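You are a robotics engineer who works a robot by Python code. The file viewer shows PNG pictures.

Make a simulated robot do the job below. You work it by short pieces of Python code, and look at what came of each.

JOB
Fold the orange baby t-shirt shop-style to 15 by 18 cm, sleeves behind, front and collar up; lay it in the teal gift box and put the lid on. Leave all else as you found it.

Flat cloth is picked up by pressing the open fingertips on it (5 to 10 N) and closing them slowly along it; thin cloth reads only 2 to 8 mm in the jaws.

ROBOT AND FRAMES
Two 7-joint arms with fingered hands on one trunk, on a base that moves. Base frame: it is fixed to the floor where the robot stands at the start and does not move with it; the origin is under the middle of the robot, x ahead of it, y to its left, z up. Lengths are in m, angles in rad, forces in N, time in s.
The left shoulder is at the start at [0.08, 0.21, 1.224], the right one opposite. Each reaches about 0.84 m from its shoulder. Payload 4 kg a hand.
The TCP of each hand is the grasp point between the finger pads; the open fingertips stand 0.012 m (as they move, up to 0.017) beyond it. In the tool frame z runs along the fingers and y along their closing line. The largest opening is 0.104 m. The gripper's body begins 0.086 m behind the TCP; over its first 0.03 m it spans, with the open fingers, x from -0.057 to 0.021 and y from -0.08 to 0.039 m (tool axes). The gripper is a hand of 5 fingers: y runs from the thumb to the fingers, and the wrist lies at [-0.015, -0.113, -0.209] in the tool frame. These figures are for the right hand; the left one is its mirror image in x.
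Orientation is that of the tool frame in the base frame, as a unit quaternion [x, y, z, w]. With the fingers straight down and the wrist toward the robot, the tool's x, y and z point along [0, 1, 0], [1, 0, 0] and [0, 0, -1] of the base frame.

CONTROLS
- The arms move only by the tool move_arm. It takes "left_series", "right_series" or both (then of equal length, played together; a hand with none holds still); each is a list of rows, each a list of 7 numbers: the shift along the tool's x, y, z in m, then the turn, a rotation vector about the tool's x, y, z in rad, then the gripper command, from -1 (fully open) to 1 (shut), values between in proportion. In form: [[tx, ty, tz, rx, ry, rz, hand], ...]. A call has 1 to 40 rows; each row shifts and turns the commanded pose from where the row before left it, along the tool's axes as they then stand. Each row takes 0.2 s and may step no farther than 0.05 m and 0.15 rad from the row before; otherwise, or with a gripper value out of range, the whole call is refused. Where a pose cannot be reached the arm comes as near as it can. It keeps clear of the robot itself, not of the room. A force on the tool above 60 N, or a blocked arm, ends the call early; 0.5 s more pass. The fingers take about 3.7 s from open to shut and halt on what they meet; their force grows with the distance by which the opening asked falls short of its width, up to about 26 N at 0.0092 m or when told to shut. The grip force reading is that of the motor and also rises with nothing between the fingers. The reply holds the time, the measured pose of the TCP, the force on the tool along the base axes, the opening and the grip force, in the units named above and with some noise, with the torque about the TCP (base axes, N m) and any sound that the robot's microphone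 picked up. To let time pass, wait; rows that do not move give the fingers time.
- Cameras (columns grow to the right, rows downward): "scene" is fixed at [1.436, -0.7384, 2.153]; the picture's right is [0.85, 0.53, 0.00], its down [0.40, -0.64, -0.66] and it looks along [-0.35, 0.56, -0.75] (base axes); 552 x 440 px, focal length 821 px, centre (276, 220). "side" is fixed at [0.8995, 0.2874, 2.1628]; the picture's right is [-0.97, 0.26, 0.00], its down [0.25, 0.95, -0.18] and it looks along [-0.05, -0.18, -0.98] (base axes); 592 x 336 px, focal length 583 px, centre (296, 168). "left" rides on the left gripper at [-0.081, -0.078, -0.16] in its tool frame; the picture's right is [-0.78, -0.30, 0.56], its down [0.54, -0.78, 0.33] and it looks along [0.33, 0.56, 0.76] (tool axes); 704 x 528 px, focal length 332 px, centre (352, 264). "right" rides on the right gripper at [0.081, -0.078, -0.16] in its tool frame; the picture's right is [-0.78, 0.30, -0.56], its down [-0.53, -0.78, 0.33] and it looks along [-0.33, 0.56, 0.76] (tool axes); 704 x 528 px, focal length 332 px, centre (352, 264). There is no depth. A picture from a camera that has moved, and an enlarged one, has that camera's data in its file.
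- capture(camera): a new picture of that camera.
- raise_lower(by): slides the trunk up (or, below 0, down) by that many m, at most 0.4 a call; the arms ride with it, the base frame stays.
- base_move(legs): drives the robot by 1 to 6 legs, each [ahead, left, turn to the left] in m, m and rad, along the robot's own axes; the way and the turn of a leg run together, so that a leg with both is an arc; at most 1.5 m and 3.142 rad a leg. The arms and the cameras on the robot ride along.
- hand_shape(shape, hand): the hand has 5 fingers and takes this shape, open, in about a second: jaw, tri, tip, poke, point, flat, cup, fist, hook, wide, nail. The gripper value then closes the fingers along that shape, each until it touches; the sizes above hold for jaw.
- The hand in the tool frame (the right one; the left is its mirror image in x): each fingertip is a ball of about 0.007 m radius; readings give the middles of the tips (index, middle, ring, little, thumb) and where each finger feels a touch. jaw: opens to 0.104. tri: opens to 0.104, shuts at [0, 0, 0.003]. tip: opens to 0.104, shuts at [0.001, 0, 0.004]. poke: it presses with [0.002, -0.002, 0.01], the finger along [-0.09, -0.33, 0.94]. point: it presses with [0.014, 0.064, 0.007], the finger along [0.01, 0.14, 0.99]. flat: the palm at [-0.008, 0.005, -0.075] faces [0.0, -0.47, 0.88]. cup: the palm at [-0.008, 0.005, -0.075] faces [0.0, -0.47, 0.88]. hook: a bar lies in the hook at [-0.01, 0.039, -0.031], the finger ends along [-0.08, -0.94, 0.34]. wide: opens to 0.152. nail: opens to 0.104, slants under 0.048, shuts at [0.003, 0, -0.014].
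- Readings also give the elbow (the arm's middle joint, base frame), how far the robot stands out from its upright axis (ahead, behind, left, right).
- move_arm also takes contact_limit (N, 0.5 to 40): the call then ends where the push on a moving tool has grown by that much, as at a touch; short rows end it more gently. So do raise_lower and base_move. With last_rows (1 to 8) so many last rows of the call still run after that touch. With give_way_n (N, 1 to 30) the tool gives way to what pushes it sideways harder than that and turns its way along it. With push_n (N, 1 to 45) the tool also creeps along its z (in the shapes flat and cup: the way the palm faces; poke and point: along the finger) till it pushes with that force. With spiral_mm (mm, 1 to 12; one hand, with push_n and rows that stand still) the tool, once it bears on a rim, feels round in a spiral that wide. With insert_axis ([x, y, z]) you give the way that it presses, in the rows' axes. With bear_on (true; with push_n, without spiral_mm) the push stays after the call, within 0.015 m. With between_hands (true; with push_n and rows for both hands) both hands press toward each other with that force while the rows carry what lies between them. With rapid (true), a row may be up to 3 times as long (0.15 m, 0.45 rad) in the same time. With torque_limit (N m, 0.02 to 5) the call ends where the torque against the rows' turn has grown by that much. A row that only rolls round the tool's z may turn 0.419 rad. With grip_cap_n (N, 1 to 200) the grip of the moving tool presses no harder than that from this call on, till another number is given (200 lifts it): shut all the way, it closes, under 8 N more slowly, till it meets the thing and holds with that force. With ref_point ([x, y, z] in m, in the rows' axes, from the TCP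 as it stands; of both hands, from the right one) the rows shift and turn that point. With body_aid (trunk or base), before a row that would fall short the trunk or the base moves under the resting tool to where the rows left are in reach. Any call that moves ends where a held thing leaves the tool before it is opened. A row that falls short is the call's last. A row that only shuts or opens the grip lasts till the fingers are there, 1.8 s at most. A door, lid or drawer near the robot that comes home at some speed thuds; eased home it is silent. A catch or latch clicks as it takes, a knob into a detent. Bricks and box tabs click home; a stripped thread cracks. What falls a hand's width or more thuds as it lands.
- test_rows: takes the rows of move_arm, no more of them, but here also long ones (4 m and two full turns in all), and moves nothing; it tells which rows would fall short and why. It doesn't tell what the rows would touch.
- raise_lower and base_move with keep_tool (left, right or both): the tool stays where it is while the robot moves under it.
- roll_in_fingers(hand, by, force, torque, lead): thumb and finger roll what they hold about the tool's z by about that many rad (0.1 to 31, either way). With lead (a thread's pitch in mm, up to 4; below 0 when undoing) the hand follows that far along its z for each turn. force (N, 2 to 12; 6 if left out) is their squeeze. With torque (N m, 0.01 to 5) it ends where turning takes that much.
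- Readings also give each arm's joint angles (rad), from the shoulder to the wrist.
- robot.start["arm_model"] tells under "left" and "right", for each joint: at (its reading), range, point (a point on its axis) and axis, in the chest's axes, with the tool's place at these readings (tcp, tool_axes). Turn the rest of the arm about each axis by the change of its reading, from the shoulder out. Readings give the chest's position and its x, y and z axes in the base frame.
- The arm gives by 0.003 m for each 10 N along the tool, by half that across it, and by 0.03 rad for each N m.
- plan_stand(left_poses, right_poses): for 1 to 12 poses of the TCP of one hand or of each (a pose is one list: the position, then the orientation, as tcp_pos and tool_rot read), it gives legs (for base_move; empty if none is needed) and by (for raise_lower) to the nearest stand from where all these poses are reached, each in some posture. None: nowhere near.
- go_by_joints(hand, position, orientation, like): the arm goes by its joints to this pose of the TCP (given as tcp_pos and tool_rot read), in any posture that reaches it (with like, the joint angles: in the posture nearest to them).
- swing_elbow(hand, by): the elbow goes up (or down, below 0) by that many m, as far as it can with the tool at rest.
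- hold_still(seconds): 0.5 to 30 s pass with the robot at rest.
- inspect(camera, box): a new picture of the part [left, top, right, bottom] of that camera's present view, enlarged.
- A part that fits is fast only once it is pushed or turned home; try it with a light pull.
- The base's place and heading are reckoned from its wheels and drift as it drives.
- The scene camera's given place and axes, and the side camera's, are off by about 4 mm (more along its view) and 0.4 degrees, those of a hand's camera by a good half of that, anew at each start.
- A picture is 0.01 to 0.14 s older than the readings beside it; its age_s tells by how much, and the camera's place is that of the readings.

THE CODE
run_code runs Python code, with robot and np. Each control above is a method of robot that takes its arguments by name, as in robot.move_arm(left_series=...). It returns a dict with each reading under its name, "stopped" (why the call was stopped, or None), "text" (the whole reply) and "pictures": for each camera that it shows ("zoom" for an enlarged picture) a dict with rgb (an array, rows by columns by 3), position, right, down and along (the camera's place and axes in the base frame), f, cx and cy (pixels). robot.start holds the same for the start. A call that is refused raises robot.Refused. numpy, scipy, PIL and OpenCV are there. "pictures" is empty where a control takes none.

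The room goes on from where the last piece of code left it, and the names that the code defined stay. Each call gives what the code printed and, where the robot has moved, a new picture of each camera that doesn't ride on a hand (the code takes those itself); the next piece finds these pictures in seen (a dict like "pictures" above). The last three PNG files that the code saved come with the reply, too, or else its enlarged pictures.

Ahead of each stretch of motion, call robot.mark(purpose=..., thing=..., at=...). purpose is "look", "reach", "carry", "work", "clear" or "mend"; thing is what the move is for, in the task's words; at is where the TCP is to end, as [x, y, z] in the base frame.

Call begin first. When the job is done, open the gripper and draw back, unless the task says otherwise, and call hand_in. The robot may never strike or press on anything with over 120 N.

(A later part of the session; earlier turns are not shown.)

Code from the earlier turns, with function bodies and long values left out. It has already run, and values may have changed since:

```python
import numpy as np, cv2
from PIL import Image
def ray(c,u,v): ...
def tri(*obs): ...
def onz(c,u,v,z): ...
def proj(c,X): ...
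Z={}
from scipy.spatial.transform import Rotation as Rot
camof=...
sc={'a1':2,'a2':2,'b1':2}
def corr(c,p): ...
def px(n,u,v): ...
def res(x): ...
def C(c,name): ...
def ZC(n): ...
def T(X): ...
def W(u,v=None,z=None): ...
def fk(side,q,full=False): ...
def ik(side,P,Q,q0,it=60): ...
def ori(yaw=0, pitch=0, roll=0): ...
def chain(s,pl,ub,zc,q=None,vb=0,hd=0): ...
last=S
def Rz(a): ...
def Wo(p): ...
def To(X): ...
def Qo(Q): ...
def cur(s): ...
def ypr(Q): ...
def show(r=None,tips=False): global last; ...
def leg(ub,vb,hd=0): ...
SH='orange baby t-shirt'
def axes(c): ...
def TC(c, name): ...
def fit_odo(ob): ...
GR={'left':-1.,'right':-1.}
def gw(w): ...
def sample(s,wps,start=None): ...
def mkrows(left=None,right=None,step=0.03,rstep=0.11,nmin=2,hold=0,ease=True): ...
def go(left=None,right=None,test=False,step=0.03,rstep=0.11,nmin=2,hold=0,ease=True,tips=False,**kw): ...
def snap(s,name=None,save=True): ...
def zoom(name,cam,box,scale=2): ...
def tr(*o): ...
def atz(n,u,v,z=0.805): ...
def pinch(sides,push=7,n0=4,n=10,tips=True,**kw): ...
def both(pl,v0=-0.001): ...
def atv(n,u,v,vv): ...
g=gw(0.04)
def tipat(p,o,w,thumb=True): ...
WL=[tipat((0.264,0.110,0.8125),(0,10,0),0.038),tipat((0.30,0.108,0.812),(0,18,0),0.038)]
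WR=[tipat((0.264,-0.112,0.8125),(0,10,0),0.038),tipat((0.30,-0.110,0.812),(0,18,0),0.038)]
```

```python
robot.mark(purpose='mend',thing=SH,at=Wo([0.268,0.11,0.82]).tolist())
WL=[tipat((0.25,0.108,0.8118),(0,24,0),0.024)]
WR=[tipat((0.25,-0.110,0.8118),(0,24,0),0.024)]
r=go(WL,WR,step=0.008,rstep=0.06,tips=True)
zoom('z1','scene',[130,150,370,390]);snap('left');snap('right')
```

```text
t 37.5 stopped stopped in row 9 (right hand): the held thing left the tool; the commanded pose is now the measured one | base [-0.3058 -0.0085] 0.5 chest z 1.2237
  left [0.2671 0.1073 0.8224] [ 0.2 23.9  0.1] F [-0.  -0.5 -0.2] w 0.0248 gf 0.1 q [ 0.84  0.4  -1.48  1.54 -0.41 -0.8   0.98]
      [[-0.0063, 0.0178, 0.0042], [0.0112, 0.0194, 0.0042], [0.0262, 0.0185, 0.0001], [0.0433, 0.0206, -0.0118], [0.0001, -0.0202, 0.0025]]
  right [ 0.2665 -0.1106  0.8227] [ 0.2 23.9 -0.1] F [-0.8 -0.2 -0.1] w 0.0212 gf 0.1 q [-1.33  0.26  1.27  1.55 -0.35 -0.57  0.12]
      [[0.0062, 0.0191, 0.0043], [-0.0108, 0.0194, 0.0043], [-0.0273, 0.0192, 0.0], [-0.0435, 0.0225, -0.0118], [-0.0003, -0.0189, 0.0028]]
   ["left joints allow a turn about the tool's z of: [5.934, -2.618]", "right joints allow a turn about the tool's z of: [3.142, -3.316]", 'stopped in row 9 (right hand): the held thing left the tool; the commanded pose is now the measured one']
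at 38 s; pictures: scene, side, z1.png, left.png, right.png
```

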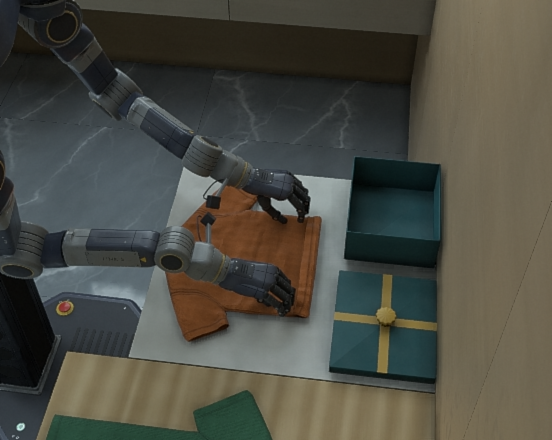

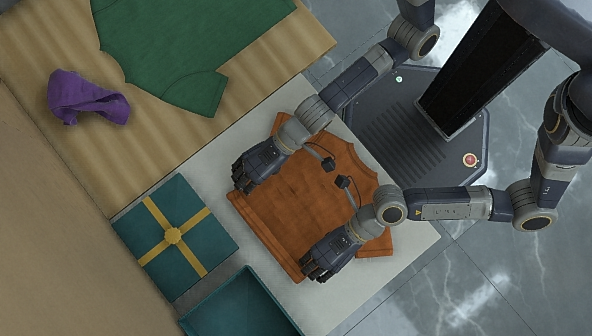

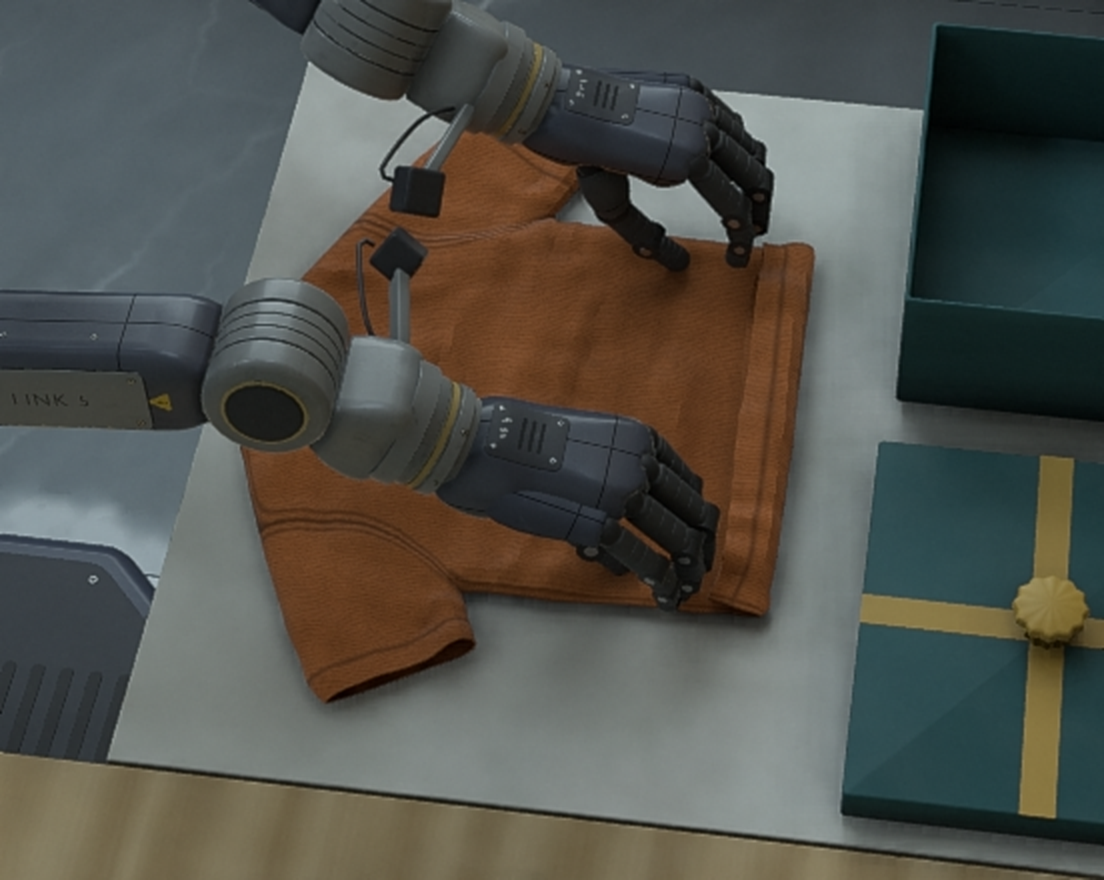

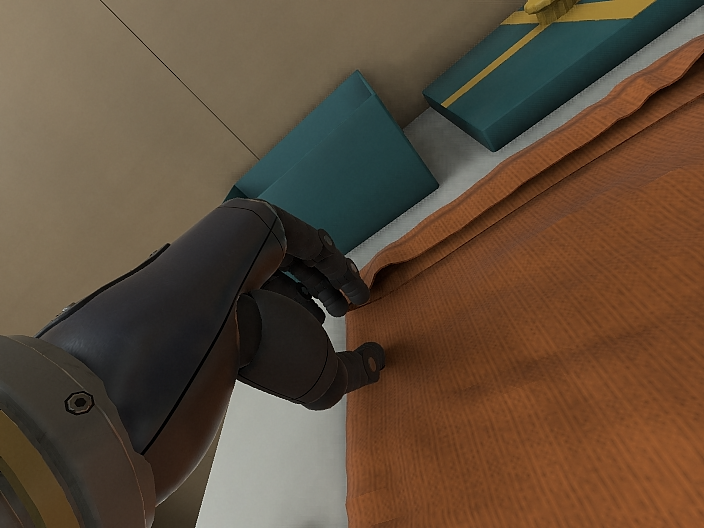

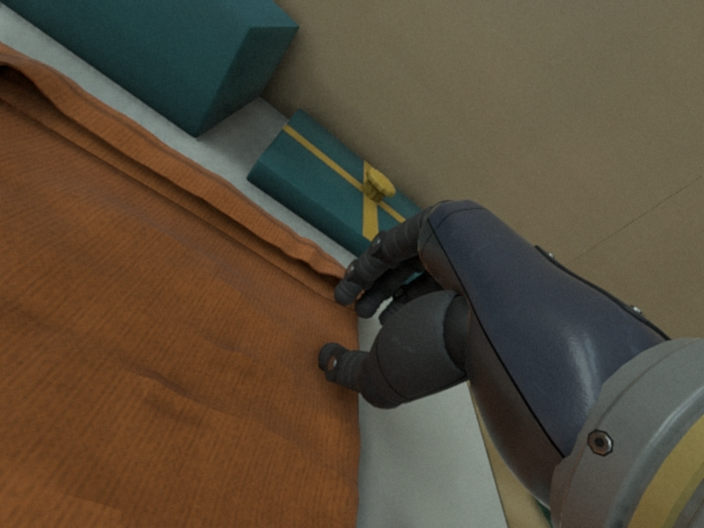

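```python
def span(tu,tz,fu,fz,v):
    d=np.hypot(fu-tu,fz-tz);pitch=np.degrees(np.arcsin((fz-tz+0.0013)/d))
    return tipat((tu,v,tz),(0,pitch,0),d-0.014)
WL=[span(0.252,0.8088,0.294,0.8128,0.112)];WR=[span(0.252,0.8088,0.294,0.8128,-0.113)]
print(WL)
r=go(WL,WR,step=0.008,rstep=0.07,tips=True,hold=3)
```

```text
[(array([0.2726, 0.112 , 0.8144]), (0, np.float64(7.216679661514978), 0), 0.45788372654888543)]
t 39.5 stopped None | base [-0.3058 -0.0085] 0.5 chest z 1.2237
  left [0.2728 0.111  0.8162] [ 0.2  7.  -0.1] F [-0.2 -1.   5.3] w 0.0277 gf 0.1 q [ 0.62  0.64 -1.33  1.45  0.08 -1.04  0.82]
      [[-0.0062, 0.0213, 0.0037], [0.0105, 0.0207, 0.0043], [0.0274, 0.0212, 0.0], [0.0426, 0.0234, -0.0126], [-0.0003, -0.0217, 0.0026]]
  right [ 0.2726 -0.1124  0.8161] [0.1 7.2 0.3] F [-0.5  0.3  1.2] w 0.0277 gf 0.0 q [-1.01  0.52  1.14  1.46 -0.36 -0.92 -0.15]
      [[0.0054, 0.0213, 0.004], [-0.0107, 0.0207, 0.0039], [-0.0274, 0.0215, 0.0001], [-0.0418, 0.0227, -0.0125], [-0.0003, -0.022, 0.0028]]
   ['left_mean force: [-0.11, -0.86, 4.59]', 'right_mean force: [-0.74, 0.03, 1.33]', "left joints allow a turn about the tool's z of: [2.443, -2.269]", "right joints allow a turn about the tool's z of: [2.269, -2.443]"]
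at 39 s; pictures: scene, side
```

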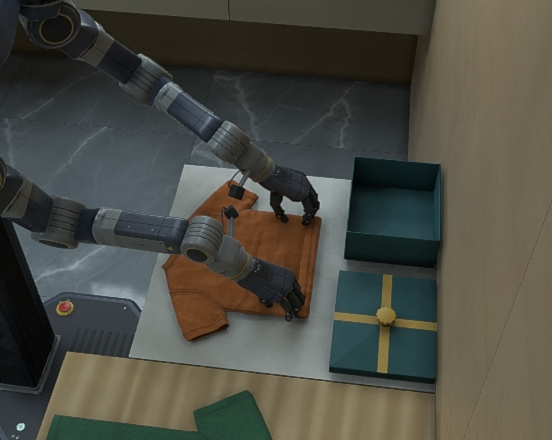

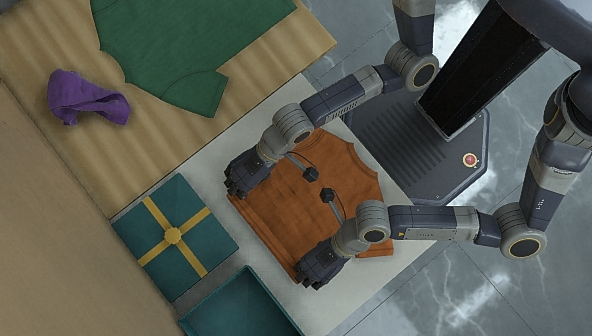

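```python
START={}
def sample(s,wps,start=None):
    p0,Q0=START.pop(s) if s in START else cur(s)
    P=[p0];Qs=[Q0];G=[GR[s]]
    for w in wps:
        P.append(np.array(w[0],float));Qs.append(Qs[-1] if w[1] is None else (w[1] if isinstance(w[1],np.ndarray) else ori(*w[1])));G.append(G[-1] if len(w)<3 or w[2] is None else w[2])
    return np.array(P),Rot.from_matrix(np.array(Qs)),np.array(G)
def from_cmd(**k):
    for s,w in k.items(): START[s]=(np.array(w[0],float),ori(*w[1]))
from_cmd(left=WL[-1],right=WR[-1])
WL=[span(0.224,0.8088,0.304,0.8128,0.112)];WR=[span(0.224,0.8084,0.304,0.8124,-0.113)]
r=go(WL,WR,nmin=10,ease=False,tips=True,hold=2)
zoom('z1','scene',[130,150,370,390]);snap('left');snap('right')
```

```text
t 42.8 stopped None | base [-0.3059 -0.0084] 0.5 chest z 1.2237
  left [0.2623 0.1116 0.8159] [0.2 3.8 0.1] F [-0.3 -0.4  3.3] w 0.0617 gf 3.5 q [ 0.61  0.65 -1.32  1.46  0.14 -1.1   0.79]
      [[-0.0062, 0.035, 0.0041], [0.011, 0.0371, 0.0038], [0.0283, 0.0337, 0.0009], [0.0416, 0.0364, -0.0119], [0.0004, -0.0382, 0.0035]]
  right [ 0.2626 -0.1126  0.8151] [-0.1  3.3 -0. ] F [-3.6 -0.   1. ] w 0.0551 gf 7.5 q [-1.    0.54  1.13  1.46 -0.39 -1.   -0.15]
      [[0.0063, 0.0327, 0.0036], [-0.0111, 0.0359, 0.0026], [-0.0277, 0.0348, 0.0008], [-0.0427, 0.036, -0.0123], [0.001, -0.0326, 0.0028]]
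   ['left_mean force: [0.77, 0.01, 3.24]', 'right_mean force: [-2.07, -0.94, 1.85]', "left joints allow a turn about the tool's z of: [2.443, -2.269]", "right joints allow a turn about the tool's z of: [2.269, -2.443]"]
at 44 s; pictures: scene, side, z1.png, left.png, right.png
```

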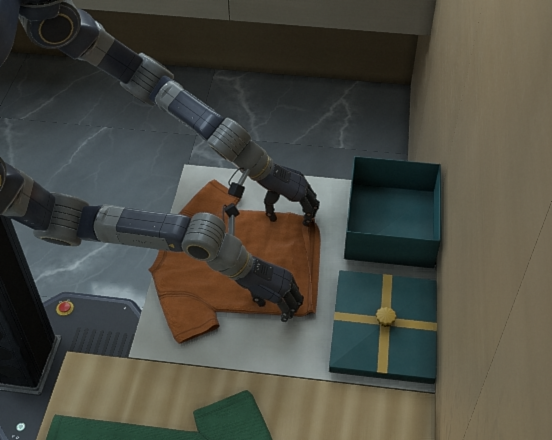

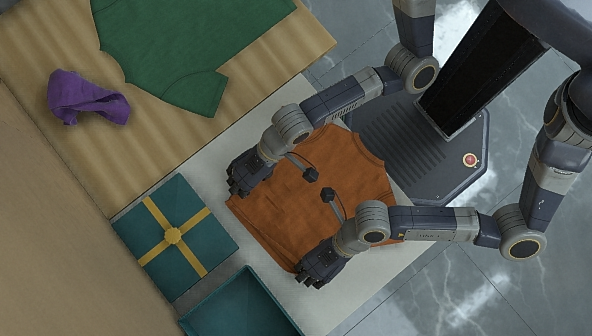

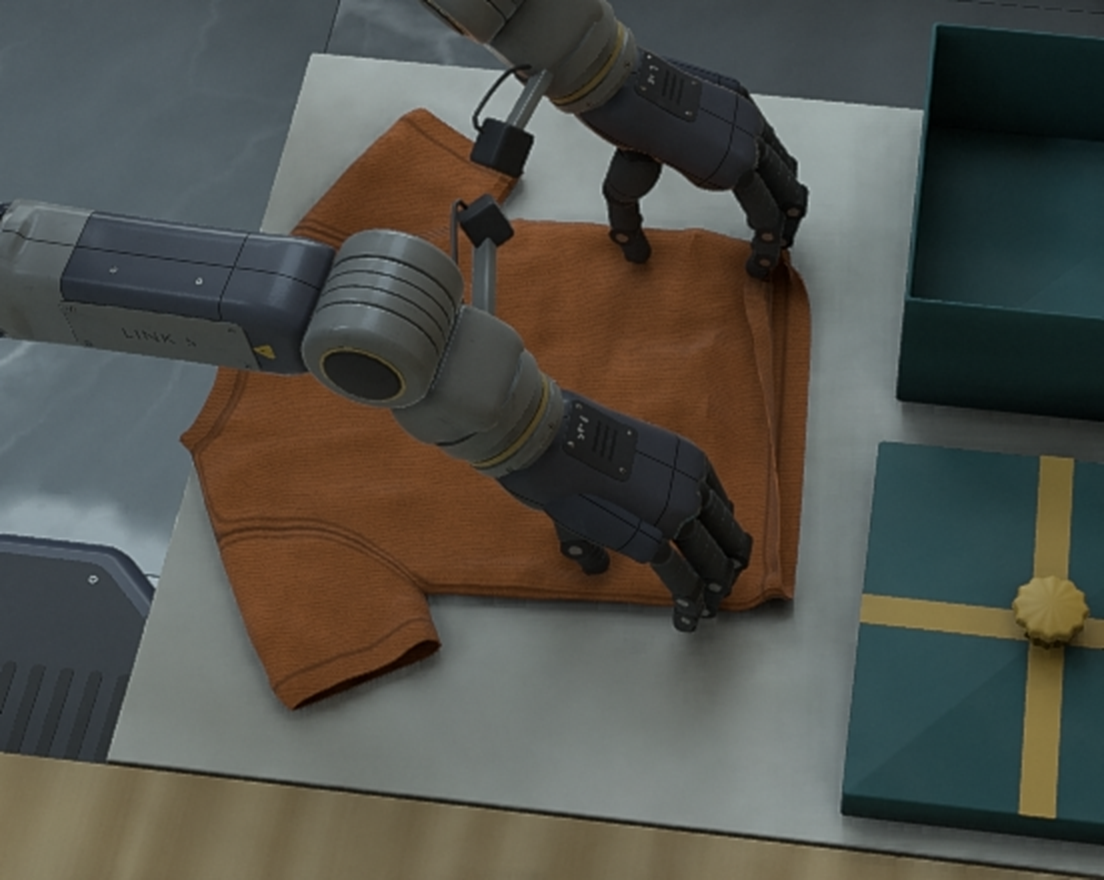

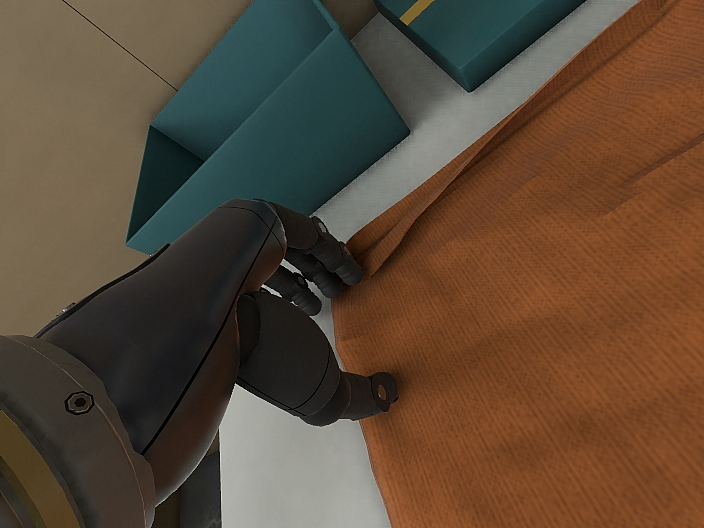

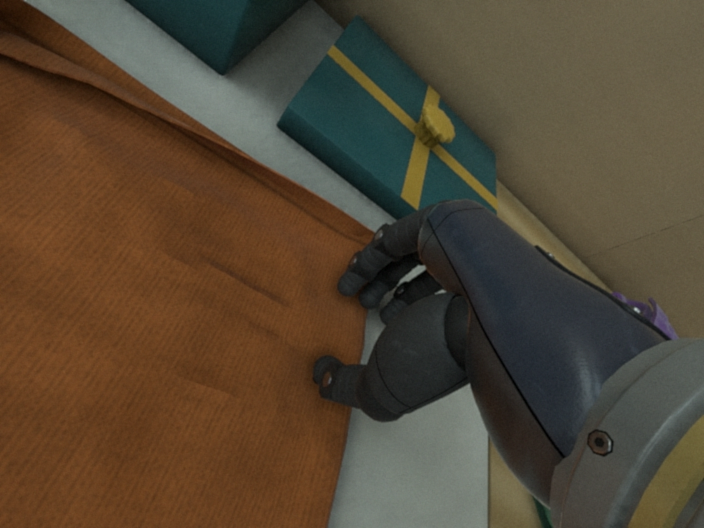

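```python
zoom('zl','left',[300,120,520,320],1);zoom('zr','right',[200,130,420,330],1);zoom('zs','scene',[270,195,340,330],2)
print(atz('z1',808,310),atz('z1',793,598),atz('z1',181,439),atz('z1',292,709),atz('z1',415,109))
```

```text
[0.3301 0.0873 0.805 ] [ 0.3424 -0.1149  0.805 ] [-0.0097 -0.0539  0.805 ] [ 0.0898 -0.2197  0.805 ] [0.0733 0.2159 0.805 ]
at 44 s; pictures: zl.png, zr.png, zs.png
```

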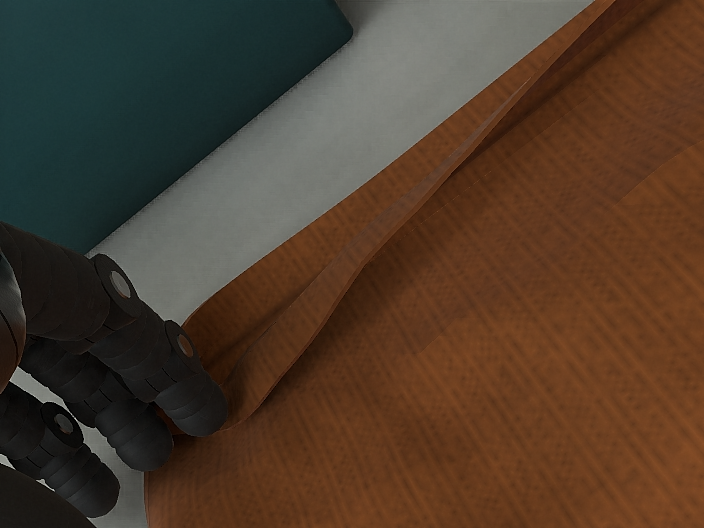

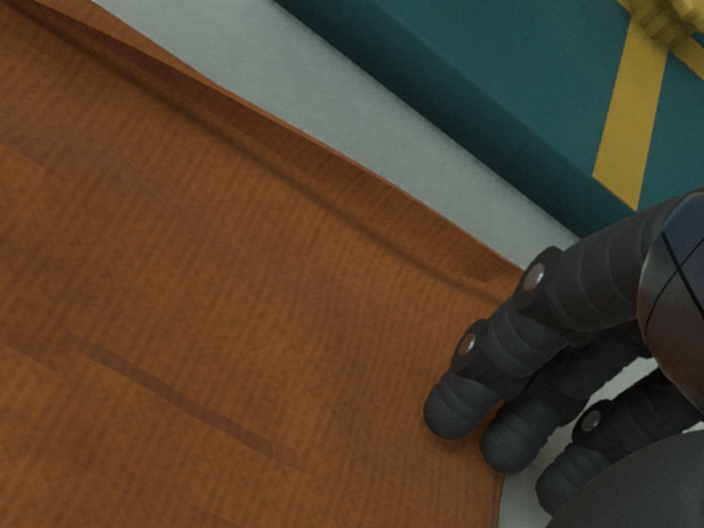

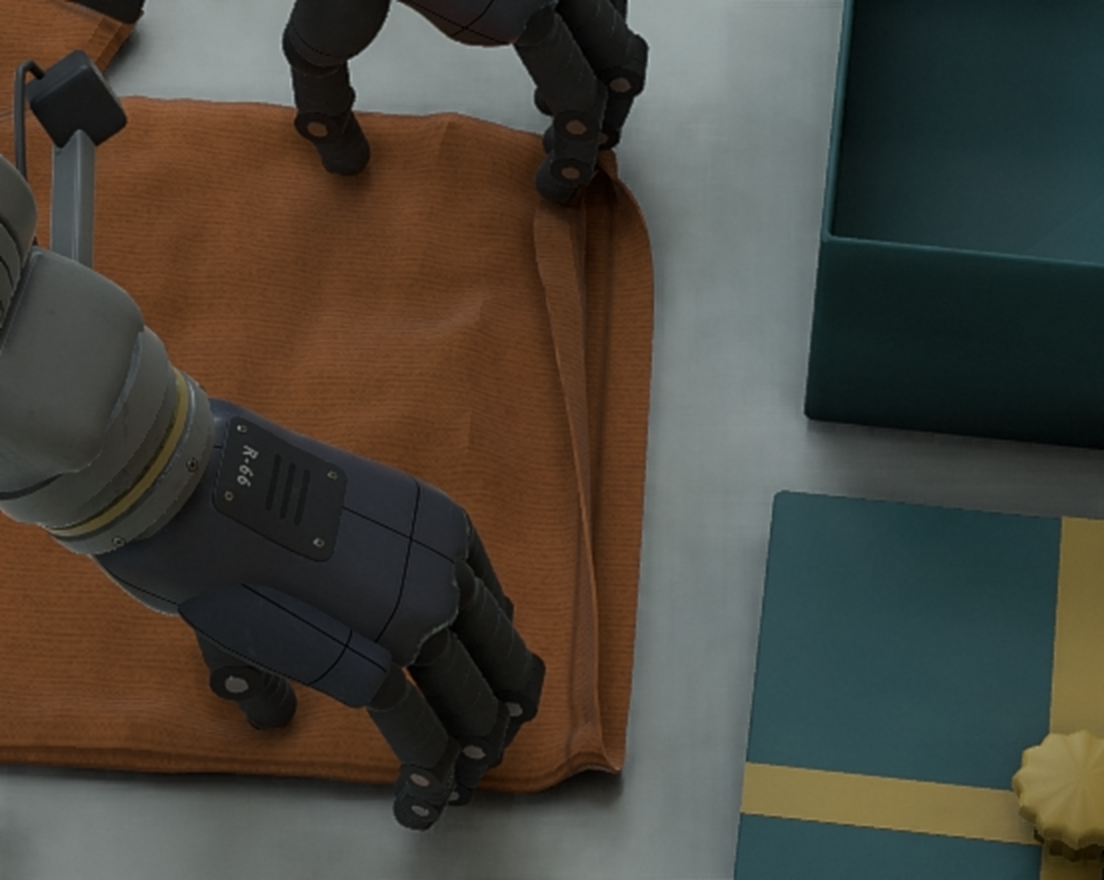

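```python
from_cmd(left=WL[-1],right=WR[-1])
WL=[span(0.222,0.8088,0.331,0.8130,0.112)];WR=[span(0.213,0.8084,0.323,0.8140,-0.113)]
r=go(WL,WR,nmin=8,ease=False,tips=True,hold=1)
zoom('z1','scene',[130,150,370,390]);snap('left');snap('right')
```

```text
t 46.6 stopped None | base [-0.3058 -0.0085] 0.5 chest z 1.2237
  left [0.2763 0.1127 0.8148] [0.3 3.  0. ] F [-1.2  0.3  0.8] w 0.0943 gf 0.1 q [ 0.56  0.69 -1.28  1.4   0.18 -1.09  0.78]
      [[-0.0056, 0.0551, 0.0035], [0.0116, 0.0555, 0.0043], [0.0278, 0.0548, 0.0002], [0.0435, 0.0533, -0.0175], [-0.0001, -0.0553, 0.0029]]
  right [ 0.267  -0.1127  0.8159] [-0.1  3.6  0. ] F [-2.6  0.7  0.5] w 0.0904 gf 0.7 q [-0.99  0.55  1.13  1.45 -0.4  -0.99 -0.16]
      [[0.006, 0.0494, 0.0042], [-0.0115, 0.0481, 0.0043], [-0.0279, 0.0447, -0.0007], [-0.044, 0.0464, -0.0144], [-0.0003, -0.0543, 0.002]]
   ["left joints allow a turn about the tool's z of: [2.094, -2.094]", "right joints allow a turn about the tool's z of: [2.094, -2.269]"]
at 47 s; pictures: scene, side, z1.png, left.png, right.png
```

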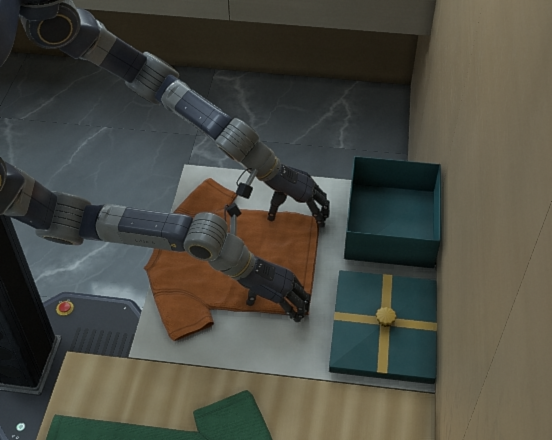

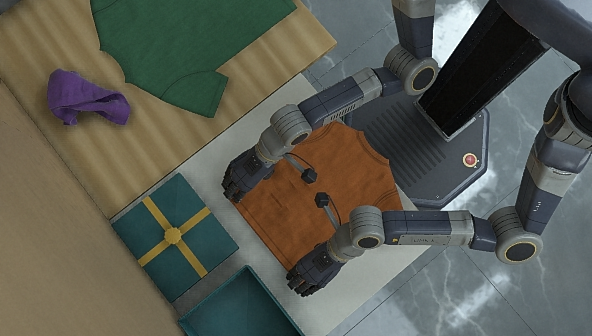

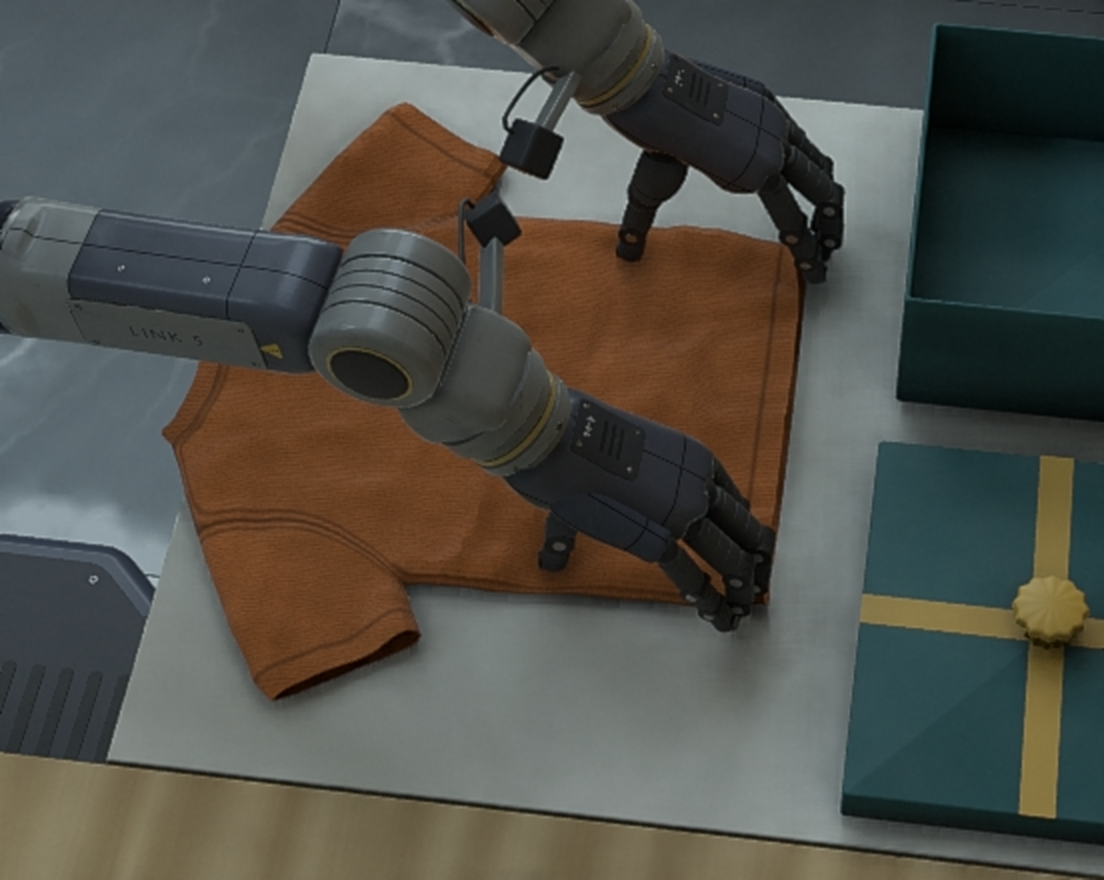

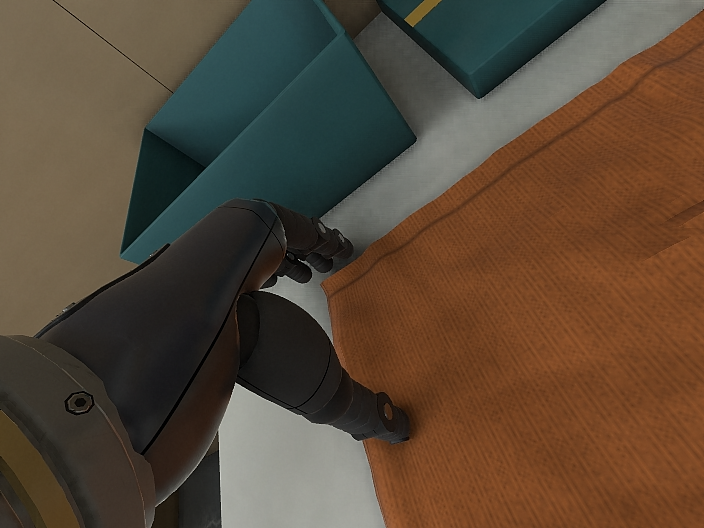

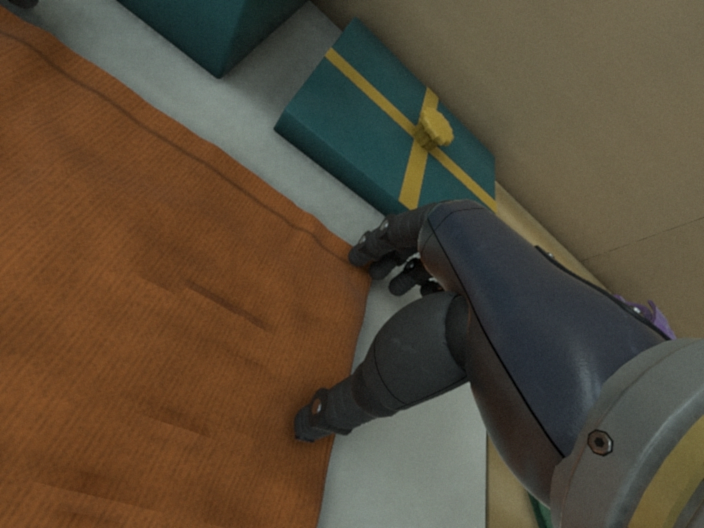

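```python
def topview(names,u0=-0.08,u1=0.40,v0=-0.27,v1=0.27,z=0.805,s=1800,out='top.png',grid=True):
    ims=[]
    for n in names:
        c=TC(Z[n],camof[n]);H=int((u1-u0)*s);Wd=int((v1-v0)*s)
        uu,vv=np.meshgrid(u1-(np.arange(H)+.5)/s,v1-(np.arange(Wd)+.5)/s,indexing='ij')
        q=np.stack([uu,vv,np.full_like(uu,z)],-1)-c['position'];w=q@c['along'];w=np.where(w>1e-3,w,1e-3)
        mx=c['cx']+c['f']*(q@c['right'])/w-.5;my=c['cy']+c['f']*(q@c['down'])/w-.5
        im=cv2.remap(np.ascontiguousarray(c['rgb']),mx.astype(np.float32),my.astype(np.float32),cv2.INTER_CUBIC)
        im=np.clip(im.astype(float)*1.25,0,255).astype(np.uint8)
        if grid:
            ov=im.copy()
            for u in np.arange(np.ceil(u0/.05)*.05,u1,.05):
                y=int((u1-u)*s);cv2.line(ov,(0,y),(Wd,y),(0,255,255),1);cv2.putText(im,'%.2f'%u,(2,y-2),0,.4,(255,255,0),1);cv2.putText(ov,'%.2f'%u,(2,y-2),0,.4,(255,255,0),1)
            for v in np.arange(np.ceil(v0/.05)*.05,v1,.05):
                x=int((v1-v)*s);cv2.line(ov,(x,0),(x,H),(0,255,255),1);cv2.putText(im,'%.2f'%v,(x+2,12),0,.4,(255,255,0),1);cv2.putText(ov,'%.2f'%v,(x+2,12),0,.4,(255,255,0),1)
            im=cv2.addWeighted(im,.6,ov,.4,0)
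        ims.append(im)
    Image.fromarray(np.hstack(ims)).save(out)
def zoomq(name,cam,box):
    c=robot.inspect(camera=cam,box=[int(b) for b in box])['pictures']['zoom'];Z[name]=c;camof[name]=cam;sc[name]=1;return c
zoomq('zd','side',[190,90,450,330])
for k,p in dict(slvL=(404,103),slvR=(273,698),cuffR=(420,636),armR=(405,582),colR=(163,433),hemR=(768,602),sideL=(560,218),sideL2=(695,229),sideR=(640,598)).items(): print(k,atz('z1',*p))
print('hemL',atz('left',321,284),'sideL',atz('left',386,527),'hemR',atz('right',372,262),atz('right',321,527))
topview(['z1'],out='top1.png');topview(['zd'],out='top2.png');topview(['left','right'],u0=0.15,s=1300,out='top3.png')
```

```text
slvL [0.0656 0.22   0.805 ]
slvR [ 0.0784 -0.2144  0.805 ]
cuffR [ 0.1478 -0.1659  0.805 ]
armR [ 0.1333 -0.1327  0.805 ]
colR [-0.0208 -0.0511  0.805 ]
hemR [ 0.3294 -0.1193  0.805 ]
sideL [0.1759 0.1388 0.805 ]
sideL2 [0.2571 0.1409 0.805 ]
sideR [ 0.2608 -0.126   0.805 ]
hemL [0.3258 0.1363 0.805 ] sideL [0.1851 0.1354 0.805 ] hemR [ 0.3291 -0.124   0.805 ] [ 0.1768 -0.1372  0.805 ]
at 47 s; pictures: top1.png, top2.png, top3.png
```

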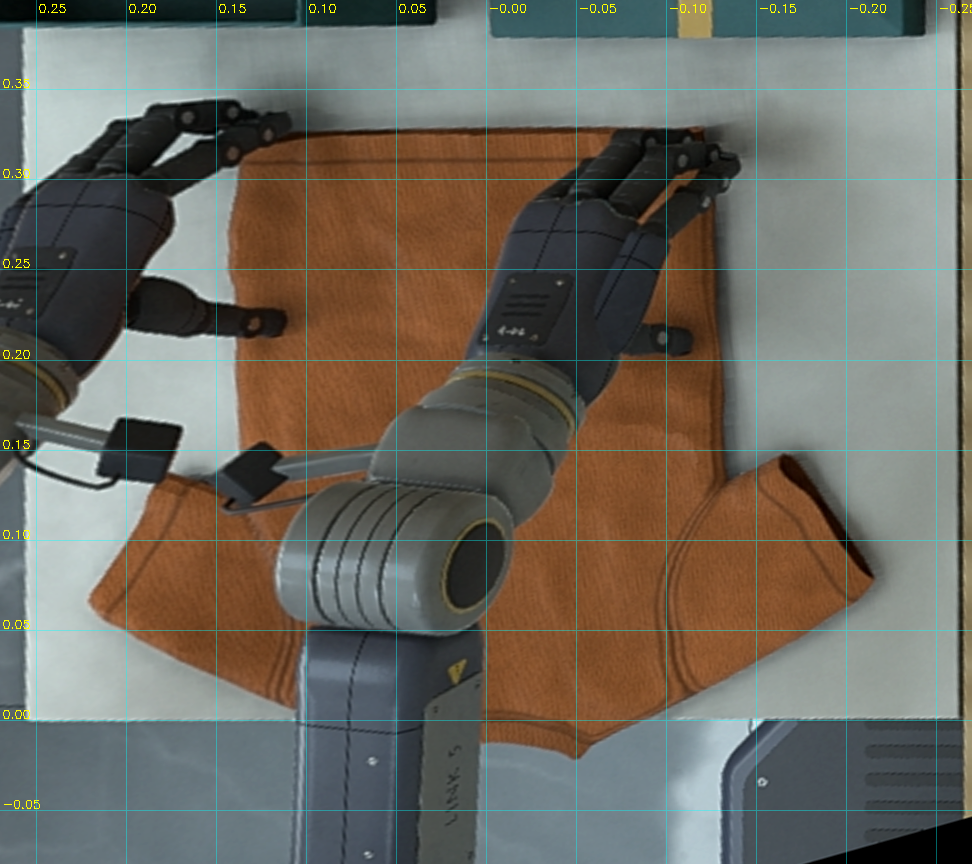

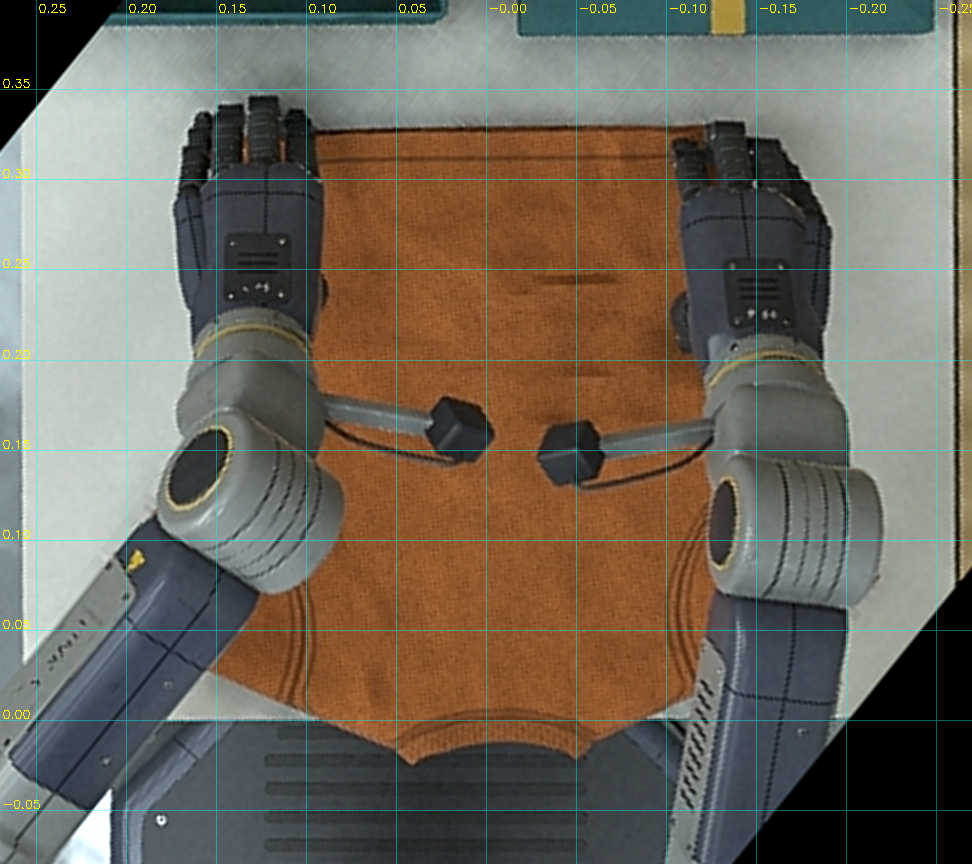

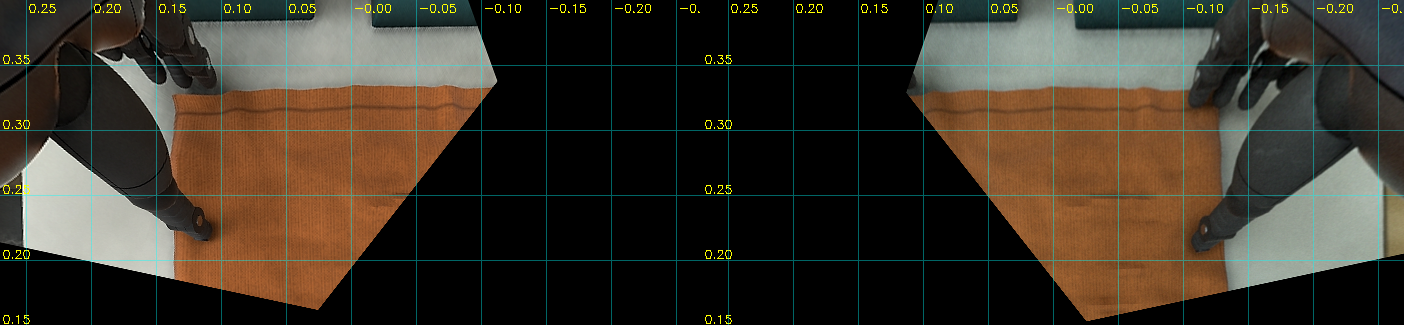

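```python
g=gw(0.03)
WL=[((0.275,0.113,0.84),(-4,2,0),gw(0.085)),((0.275,0.125,0.865),(-50,0,0),g),((0.292,0.122,0.85),(-84,0,0),g),((0.302,0.120,0.828),(-90,0,0),g)]
WR=[((0.262,-0.112,0.84),(4,2,0),gw(0.085)),((0.13,-0.02,0.875),(45,0,0),g),((0.08,0.15,0.86),(84,0,0),g),((0.075,0.193,0.828),(90,0,0),g)]
go(WL,WR,test=True,step=0.032,rstep=0.12)
```

```text
18 rows every row is in reach
left fingertips at the last pose, as now bent (base frame): [[0.896, 0.229, 0.824], [0.912, 0.236, 0.824], [0.927, 0.243, 0.828], [0.941, 0.25, 0.845], [0.858, 0.333, 0.825]]
right fingertips at the last pose, as now bent (base frame): [[0.617, 0.3, 0.824], [0.632, 0.307, 0.824], [0.65, 0.31, 0.828], [0.663, 0.317, 0.842], [0.664, 0.208, 0.824]]
at 47 s; pictures: scene, side
```

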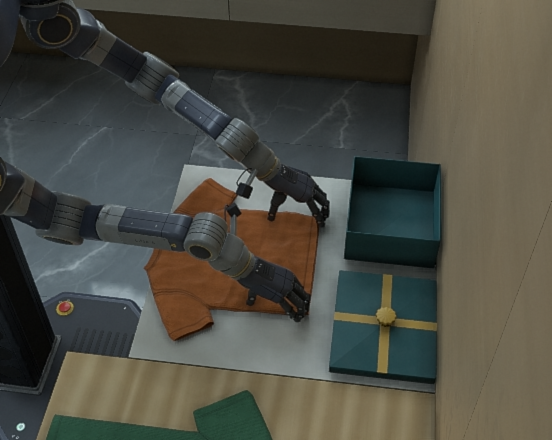

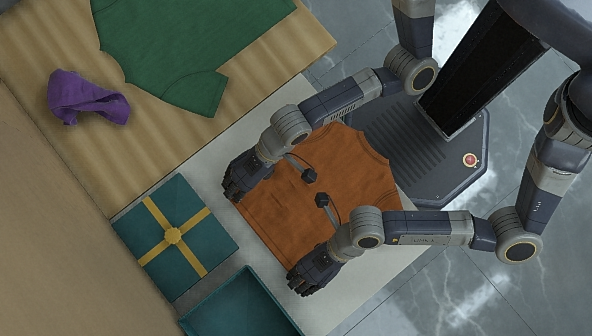

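```python
g=gw(0.03)
WL=[((0.275,0.113,0.84),(-4,2,0),None),((0.275,0.125,0.865),(-50,0,0),g),((0.292,0.122,0.85),(-84,0,0),g),((0.302,0.120,0.828),(-90,0,0),g)]
WR=[((0.262,-0.112,0.84),(4,2,0),None),((0.13,-0.02,0.875),(45,0,0),g),((0.08,0.15,0.86),(84,0,0),g),((0.075,0.193,0.828),(90,0,0),g)]
robot.mark(purpose='reach',thing=SH,at=Wo([0.302,0.120,0.813]).tolist())
r=go(WL,WR,step=0.032,rstep=0.12,tips=True)
snap('left');snap('right');zoom('z1','scene',[130,150,370,390])
```

```text
t 51.2 stopped None | base [-0.3058 -0.0085] 0.5 chest z 1.2236
  left [0.3022 0.1197 0.8266] [-90.2  -0.1  -0.1] F [-0.5 -0.6 -0.5] w 0.0293 gf 0.0 q [ 0.29  1.11 -1.12  0.52  1.62 -1.32 -1.55]
      [[-0.0059, 0.0219, 0.0037], [0.0113, 0.0222, 0.0044], [0.0276, 0.0233, 0.0006], [0.0429, 0.0251, -0.0125], [-0.0005, -0.0237, 0.0029]]
  right [0.0744 0.1923 0.8278] [89.9 -0.2  0.2] F [ 0.2 -0.2  0.7] w 0.0295 gf 0.0 q [-1.2   0.63  0.74  1.25  0.15 -1.41 -1.07]
      [[0.0053, 0.0215, 0.0041], [-0.01, 0.0216, 0.0043], [-0.0276, 0.0222, 0.0003], [-0.0428, 0.0246, -0.0121], [-0.0005, -0.0231, 0.0037]]
   ["left joints allow a turn about the tool's z of: [0.175, -1.745]", "right joints allow a turn about the tool's z of: [2.094, -1.222]"]
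at 51 s; pictures: scene, side, left.png, right.png, z1.png
```

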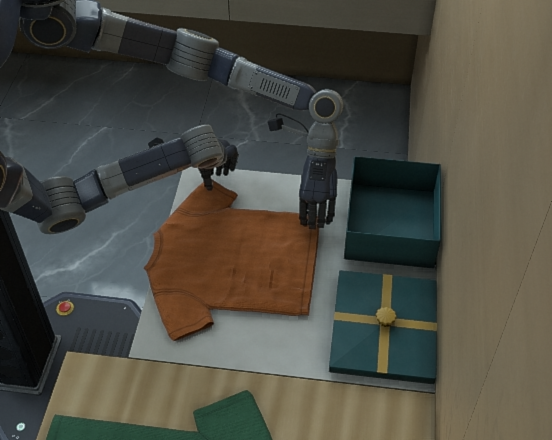

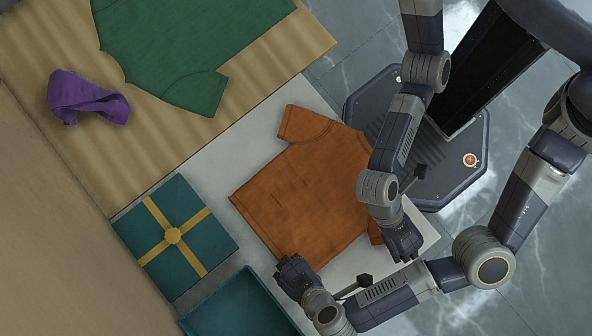

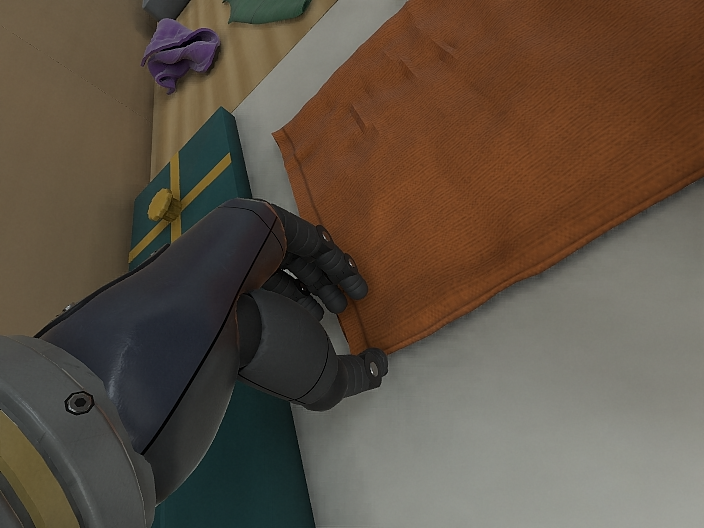

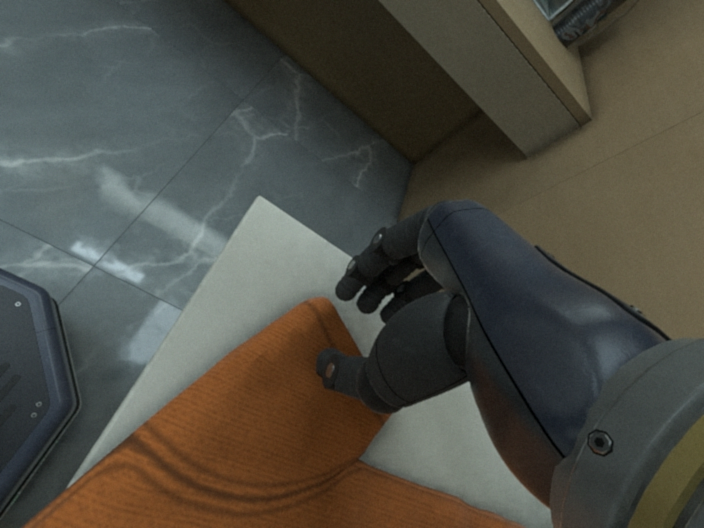

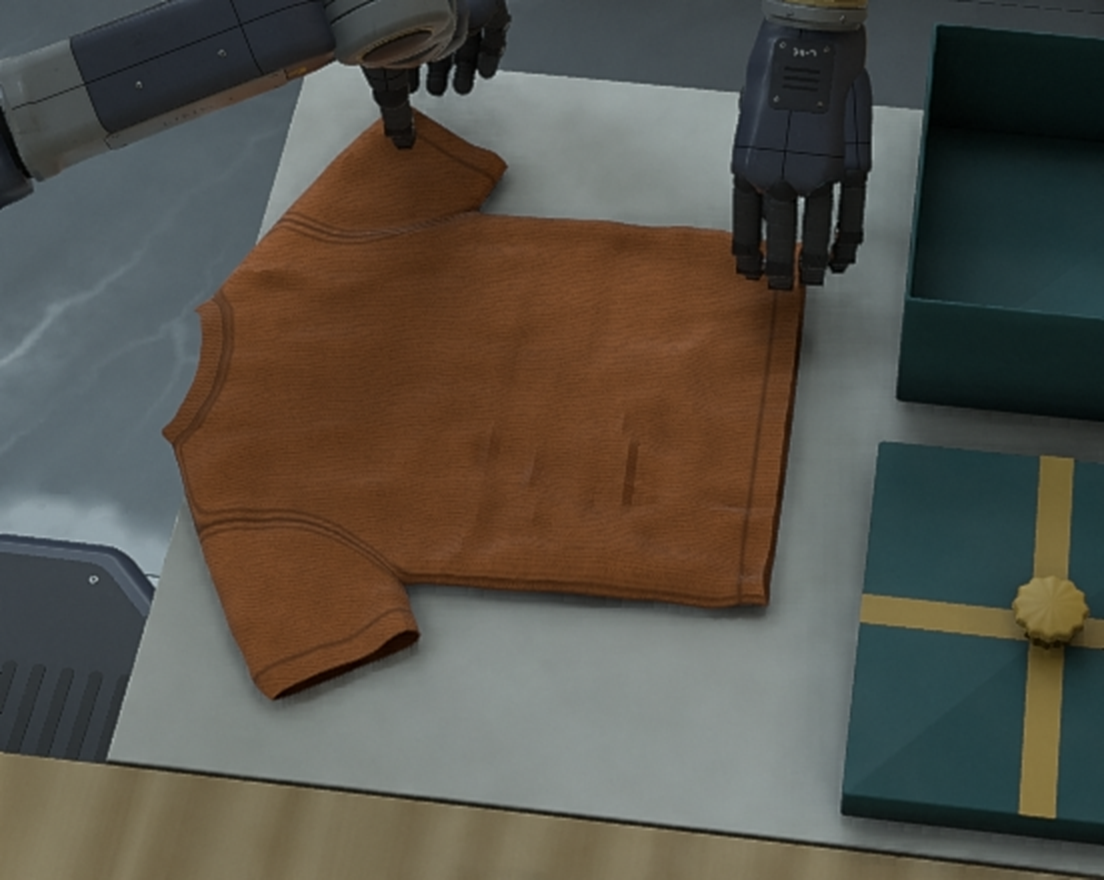

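```python
print('L side',atz('left',390,354),atz('left',440,329),atz('left',600,237),'hem',atz('left',349,348),atz('left',272,133))
print('R tip',atz('right',327,297),atz('right',305,300),atz('right',360,353),atz('right',200,375),'tab corner',atz('right',258,195,0.8013))
def tipsT(s):
    p,Q=cur(s);return np.array([p+Q@np.array(t) for t in last[s+'_fingertips']])
print(tipsT('left'));print(tipsT('right'))
```

```text
L side [0.3004 0.1354 0.805 ] [0.2664 0.1366 0.805 ] [0.1771 0.1346 0.805 ] hem [0.3258 0.1189 0.805 ] [ 0.3351 -0.143   0.805 ]
R tip [0.0677 0.2136 0.805 ] [0.0547 0.2036 0.805 ] [0.1039 0.1913 0.805 ] [0.0212 0.1405 0.805 ] tab corner [-0.0029  0.253   0.8013]
[[0.2963 0.0978 0.8229]
 [0.3135 0.0974 0.8221]
 [0.3298 0.0963 0.8259]
 [0.3451 0.0944 0.839 ]
 [0.3018 0.1434 0.8238]]
[[0.0691 0.2137 0.8236]
 [0.0844 0.2138 0.8234]
 [0.102  0.2144 0.8273]
 [0.1172 0.2168 0.8397]
 [0.0748 0.1691 0.8242]]
at 51 s; pictures: none, as the robot has not moved
```

```python
def pinch(sh,push=7,n0=4,n=8,wend=0.007,tips=True,**kw):
    # sh: side -> +1 keep the fingers still, -1 keep the thumb still, 0 symmetric
    rows={}
    for s,k in sh.items():
        g0=GR[s];w0=(1-g0)*0.052;R=[[0]*6+[g0]]*n0;wp=w0
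        for i in range(n):
            w=w0*(1-(i+1)/n);dy=k*(max(wp,wend)-max(w,wend))/2;wp=w
            R=R+[[0,float(dy),0,0,0,0,gw(w)]]
        rows[s+'_series']=R+[[0]*6+[1.]]*2
    r=robot.move_arm(**rows,push_n=push,**kw)
    for s in sh: GR[s]=1.
    show(r,tips);return r
go([((0.302,0.115,0.816),(-90,0,0))],[((0.075,0.188,0.816),(90,0,0))])
r=pinch({'left':1,'right':-1})
snap('left');snap('right');zoom('z1','scene',[130,150,370,390])
```

```text
t 52.7 stopped None | base [-0.3058 -0.0085] 0.5 chest z 1.2236
  left [0.302  0.1146 0.8168] [-90.2  -0.1  -0.1] F [-0.2 -0.8 -0.2] w 0.0293 gf 0.0 q [ 0.26  1.1  -1.11  0.49  1.62 -1.3  -1.57]
  right [0.0753 0.1881 0.8159] [89.8  0.3 -0.2] F [-1.5  0.5  0.2] w 0.0295 gf 0.1 q [-1.2   0.6   0.75  1.24  0.17 -1.38 -1.09]
   ["left joints allow a turn about the tool's z of: [0.175, -1.745]", "right joints allow a turn about the tool's z of: [2.269, -1.222]"]
t 56.0 stopped None | base [-0.3058 -0.0085] 0.5 chest z 1.2237
  left [0.3015 0.1023 0.8128] [-90.3   0.3  -0.1] F [-2.7  1.8  7.5] w 0.007 gf 25.4 q [ 0.23  1.1  -1.09  0.46  1.62 -1.29 -1.58]
      [[-0.0044, 0.0129, 0.0036], [0.0116, 0.0084, 0.0027], [0.0282, 0.0064, 0.0004], [0.0423, 0.0085, -0.0118], [-0.0009, -0.0014, 0.0001]]
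  right [0.0766 0.1782 0.8116] [90.2  0.8 -0.3] F [0.8 2.  7.4] w 0.0059 gf 26.0 q [-1.18  0.58  0.75  1.26  0.2  -1.38 -1.12]
      [[0.0091, 0.0116, 0.0036], [-0.0126, 0.0091, 0.0031], [-0.0275, 0.0051, 0.0002], [-0.0428, 0.0082, -0.0115], [0.0022, 0.0022, -0.002]]
   ['left_mean force: [-2.75, 1.2, 8.23]', 'right_mean force: [-1.15, 2.28, 7.3]', 'right_touch: [[0.0071, 0.0124, 0.0119], -, -, -, -]', "left joints allow a turn about the tool's z of: [0.175, -1.745]", "right joints allow a turn about the tool's z of: [2.269, -1.396]"]
at 56 s; pictures: scene, side, left.png, right.png, z1.png
```

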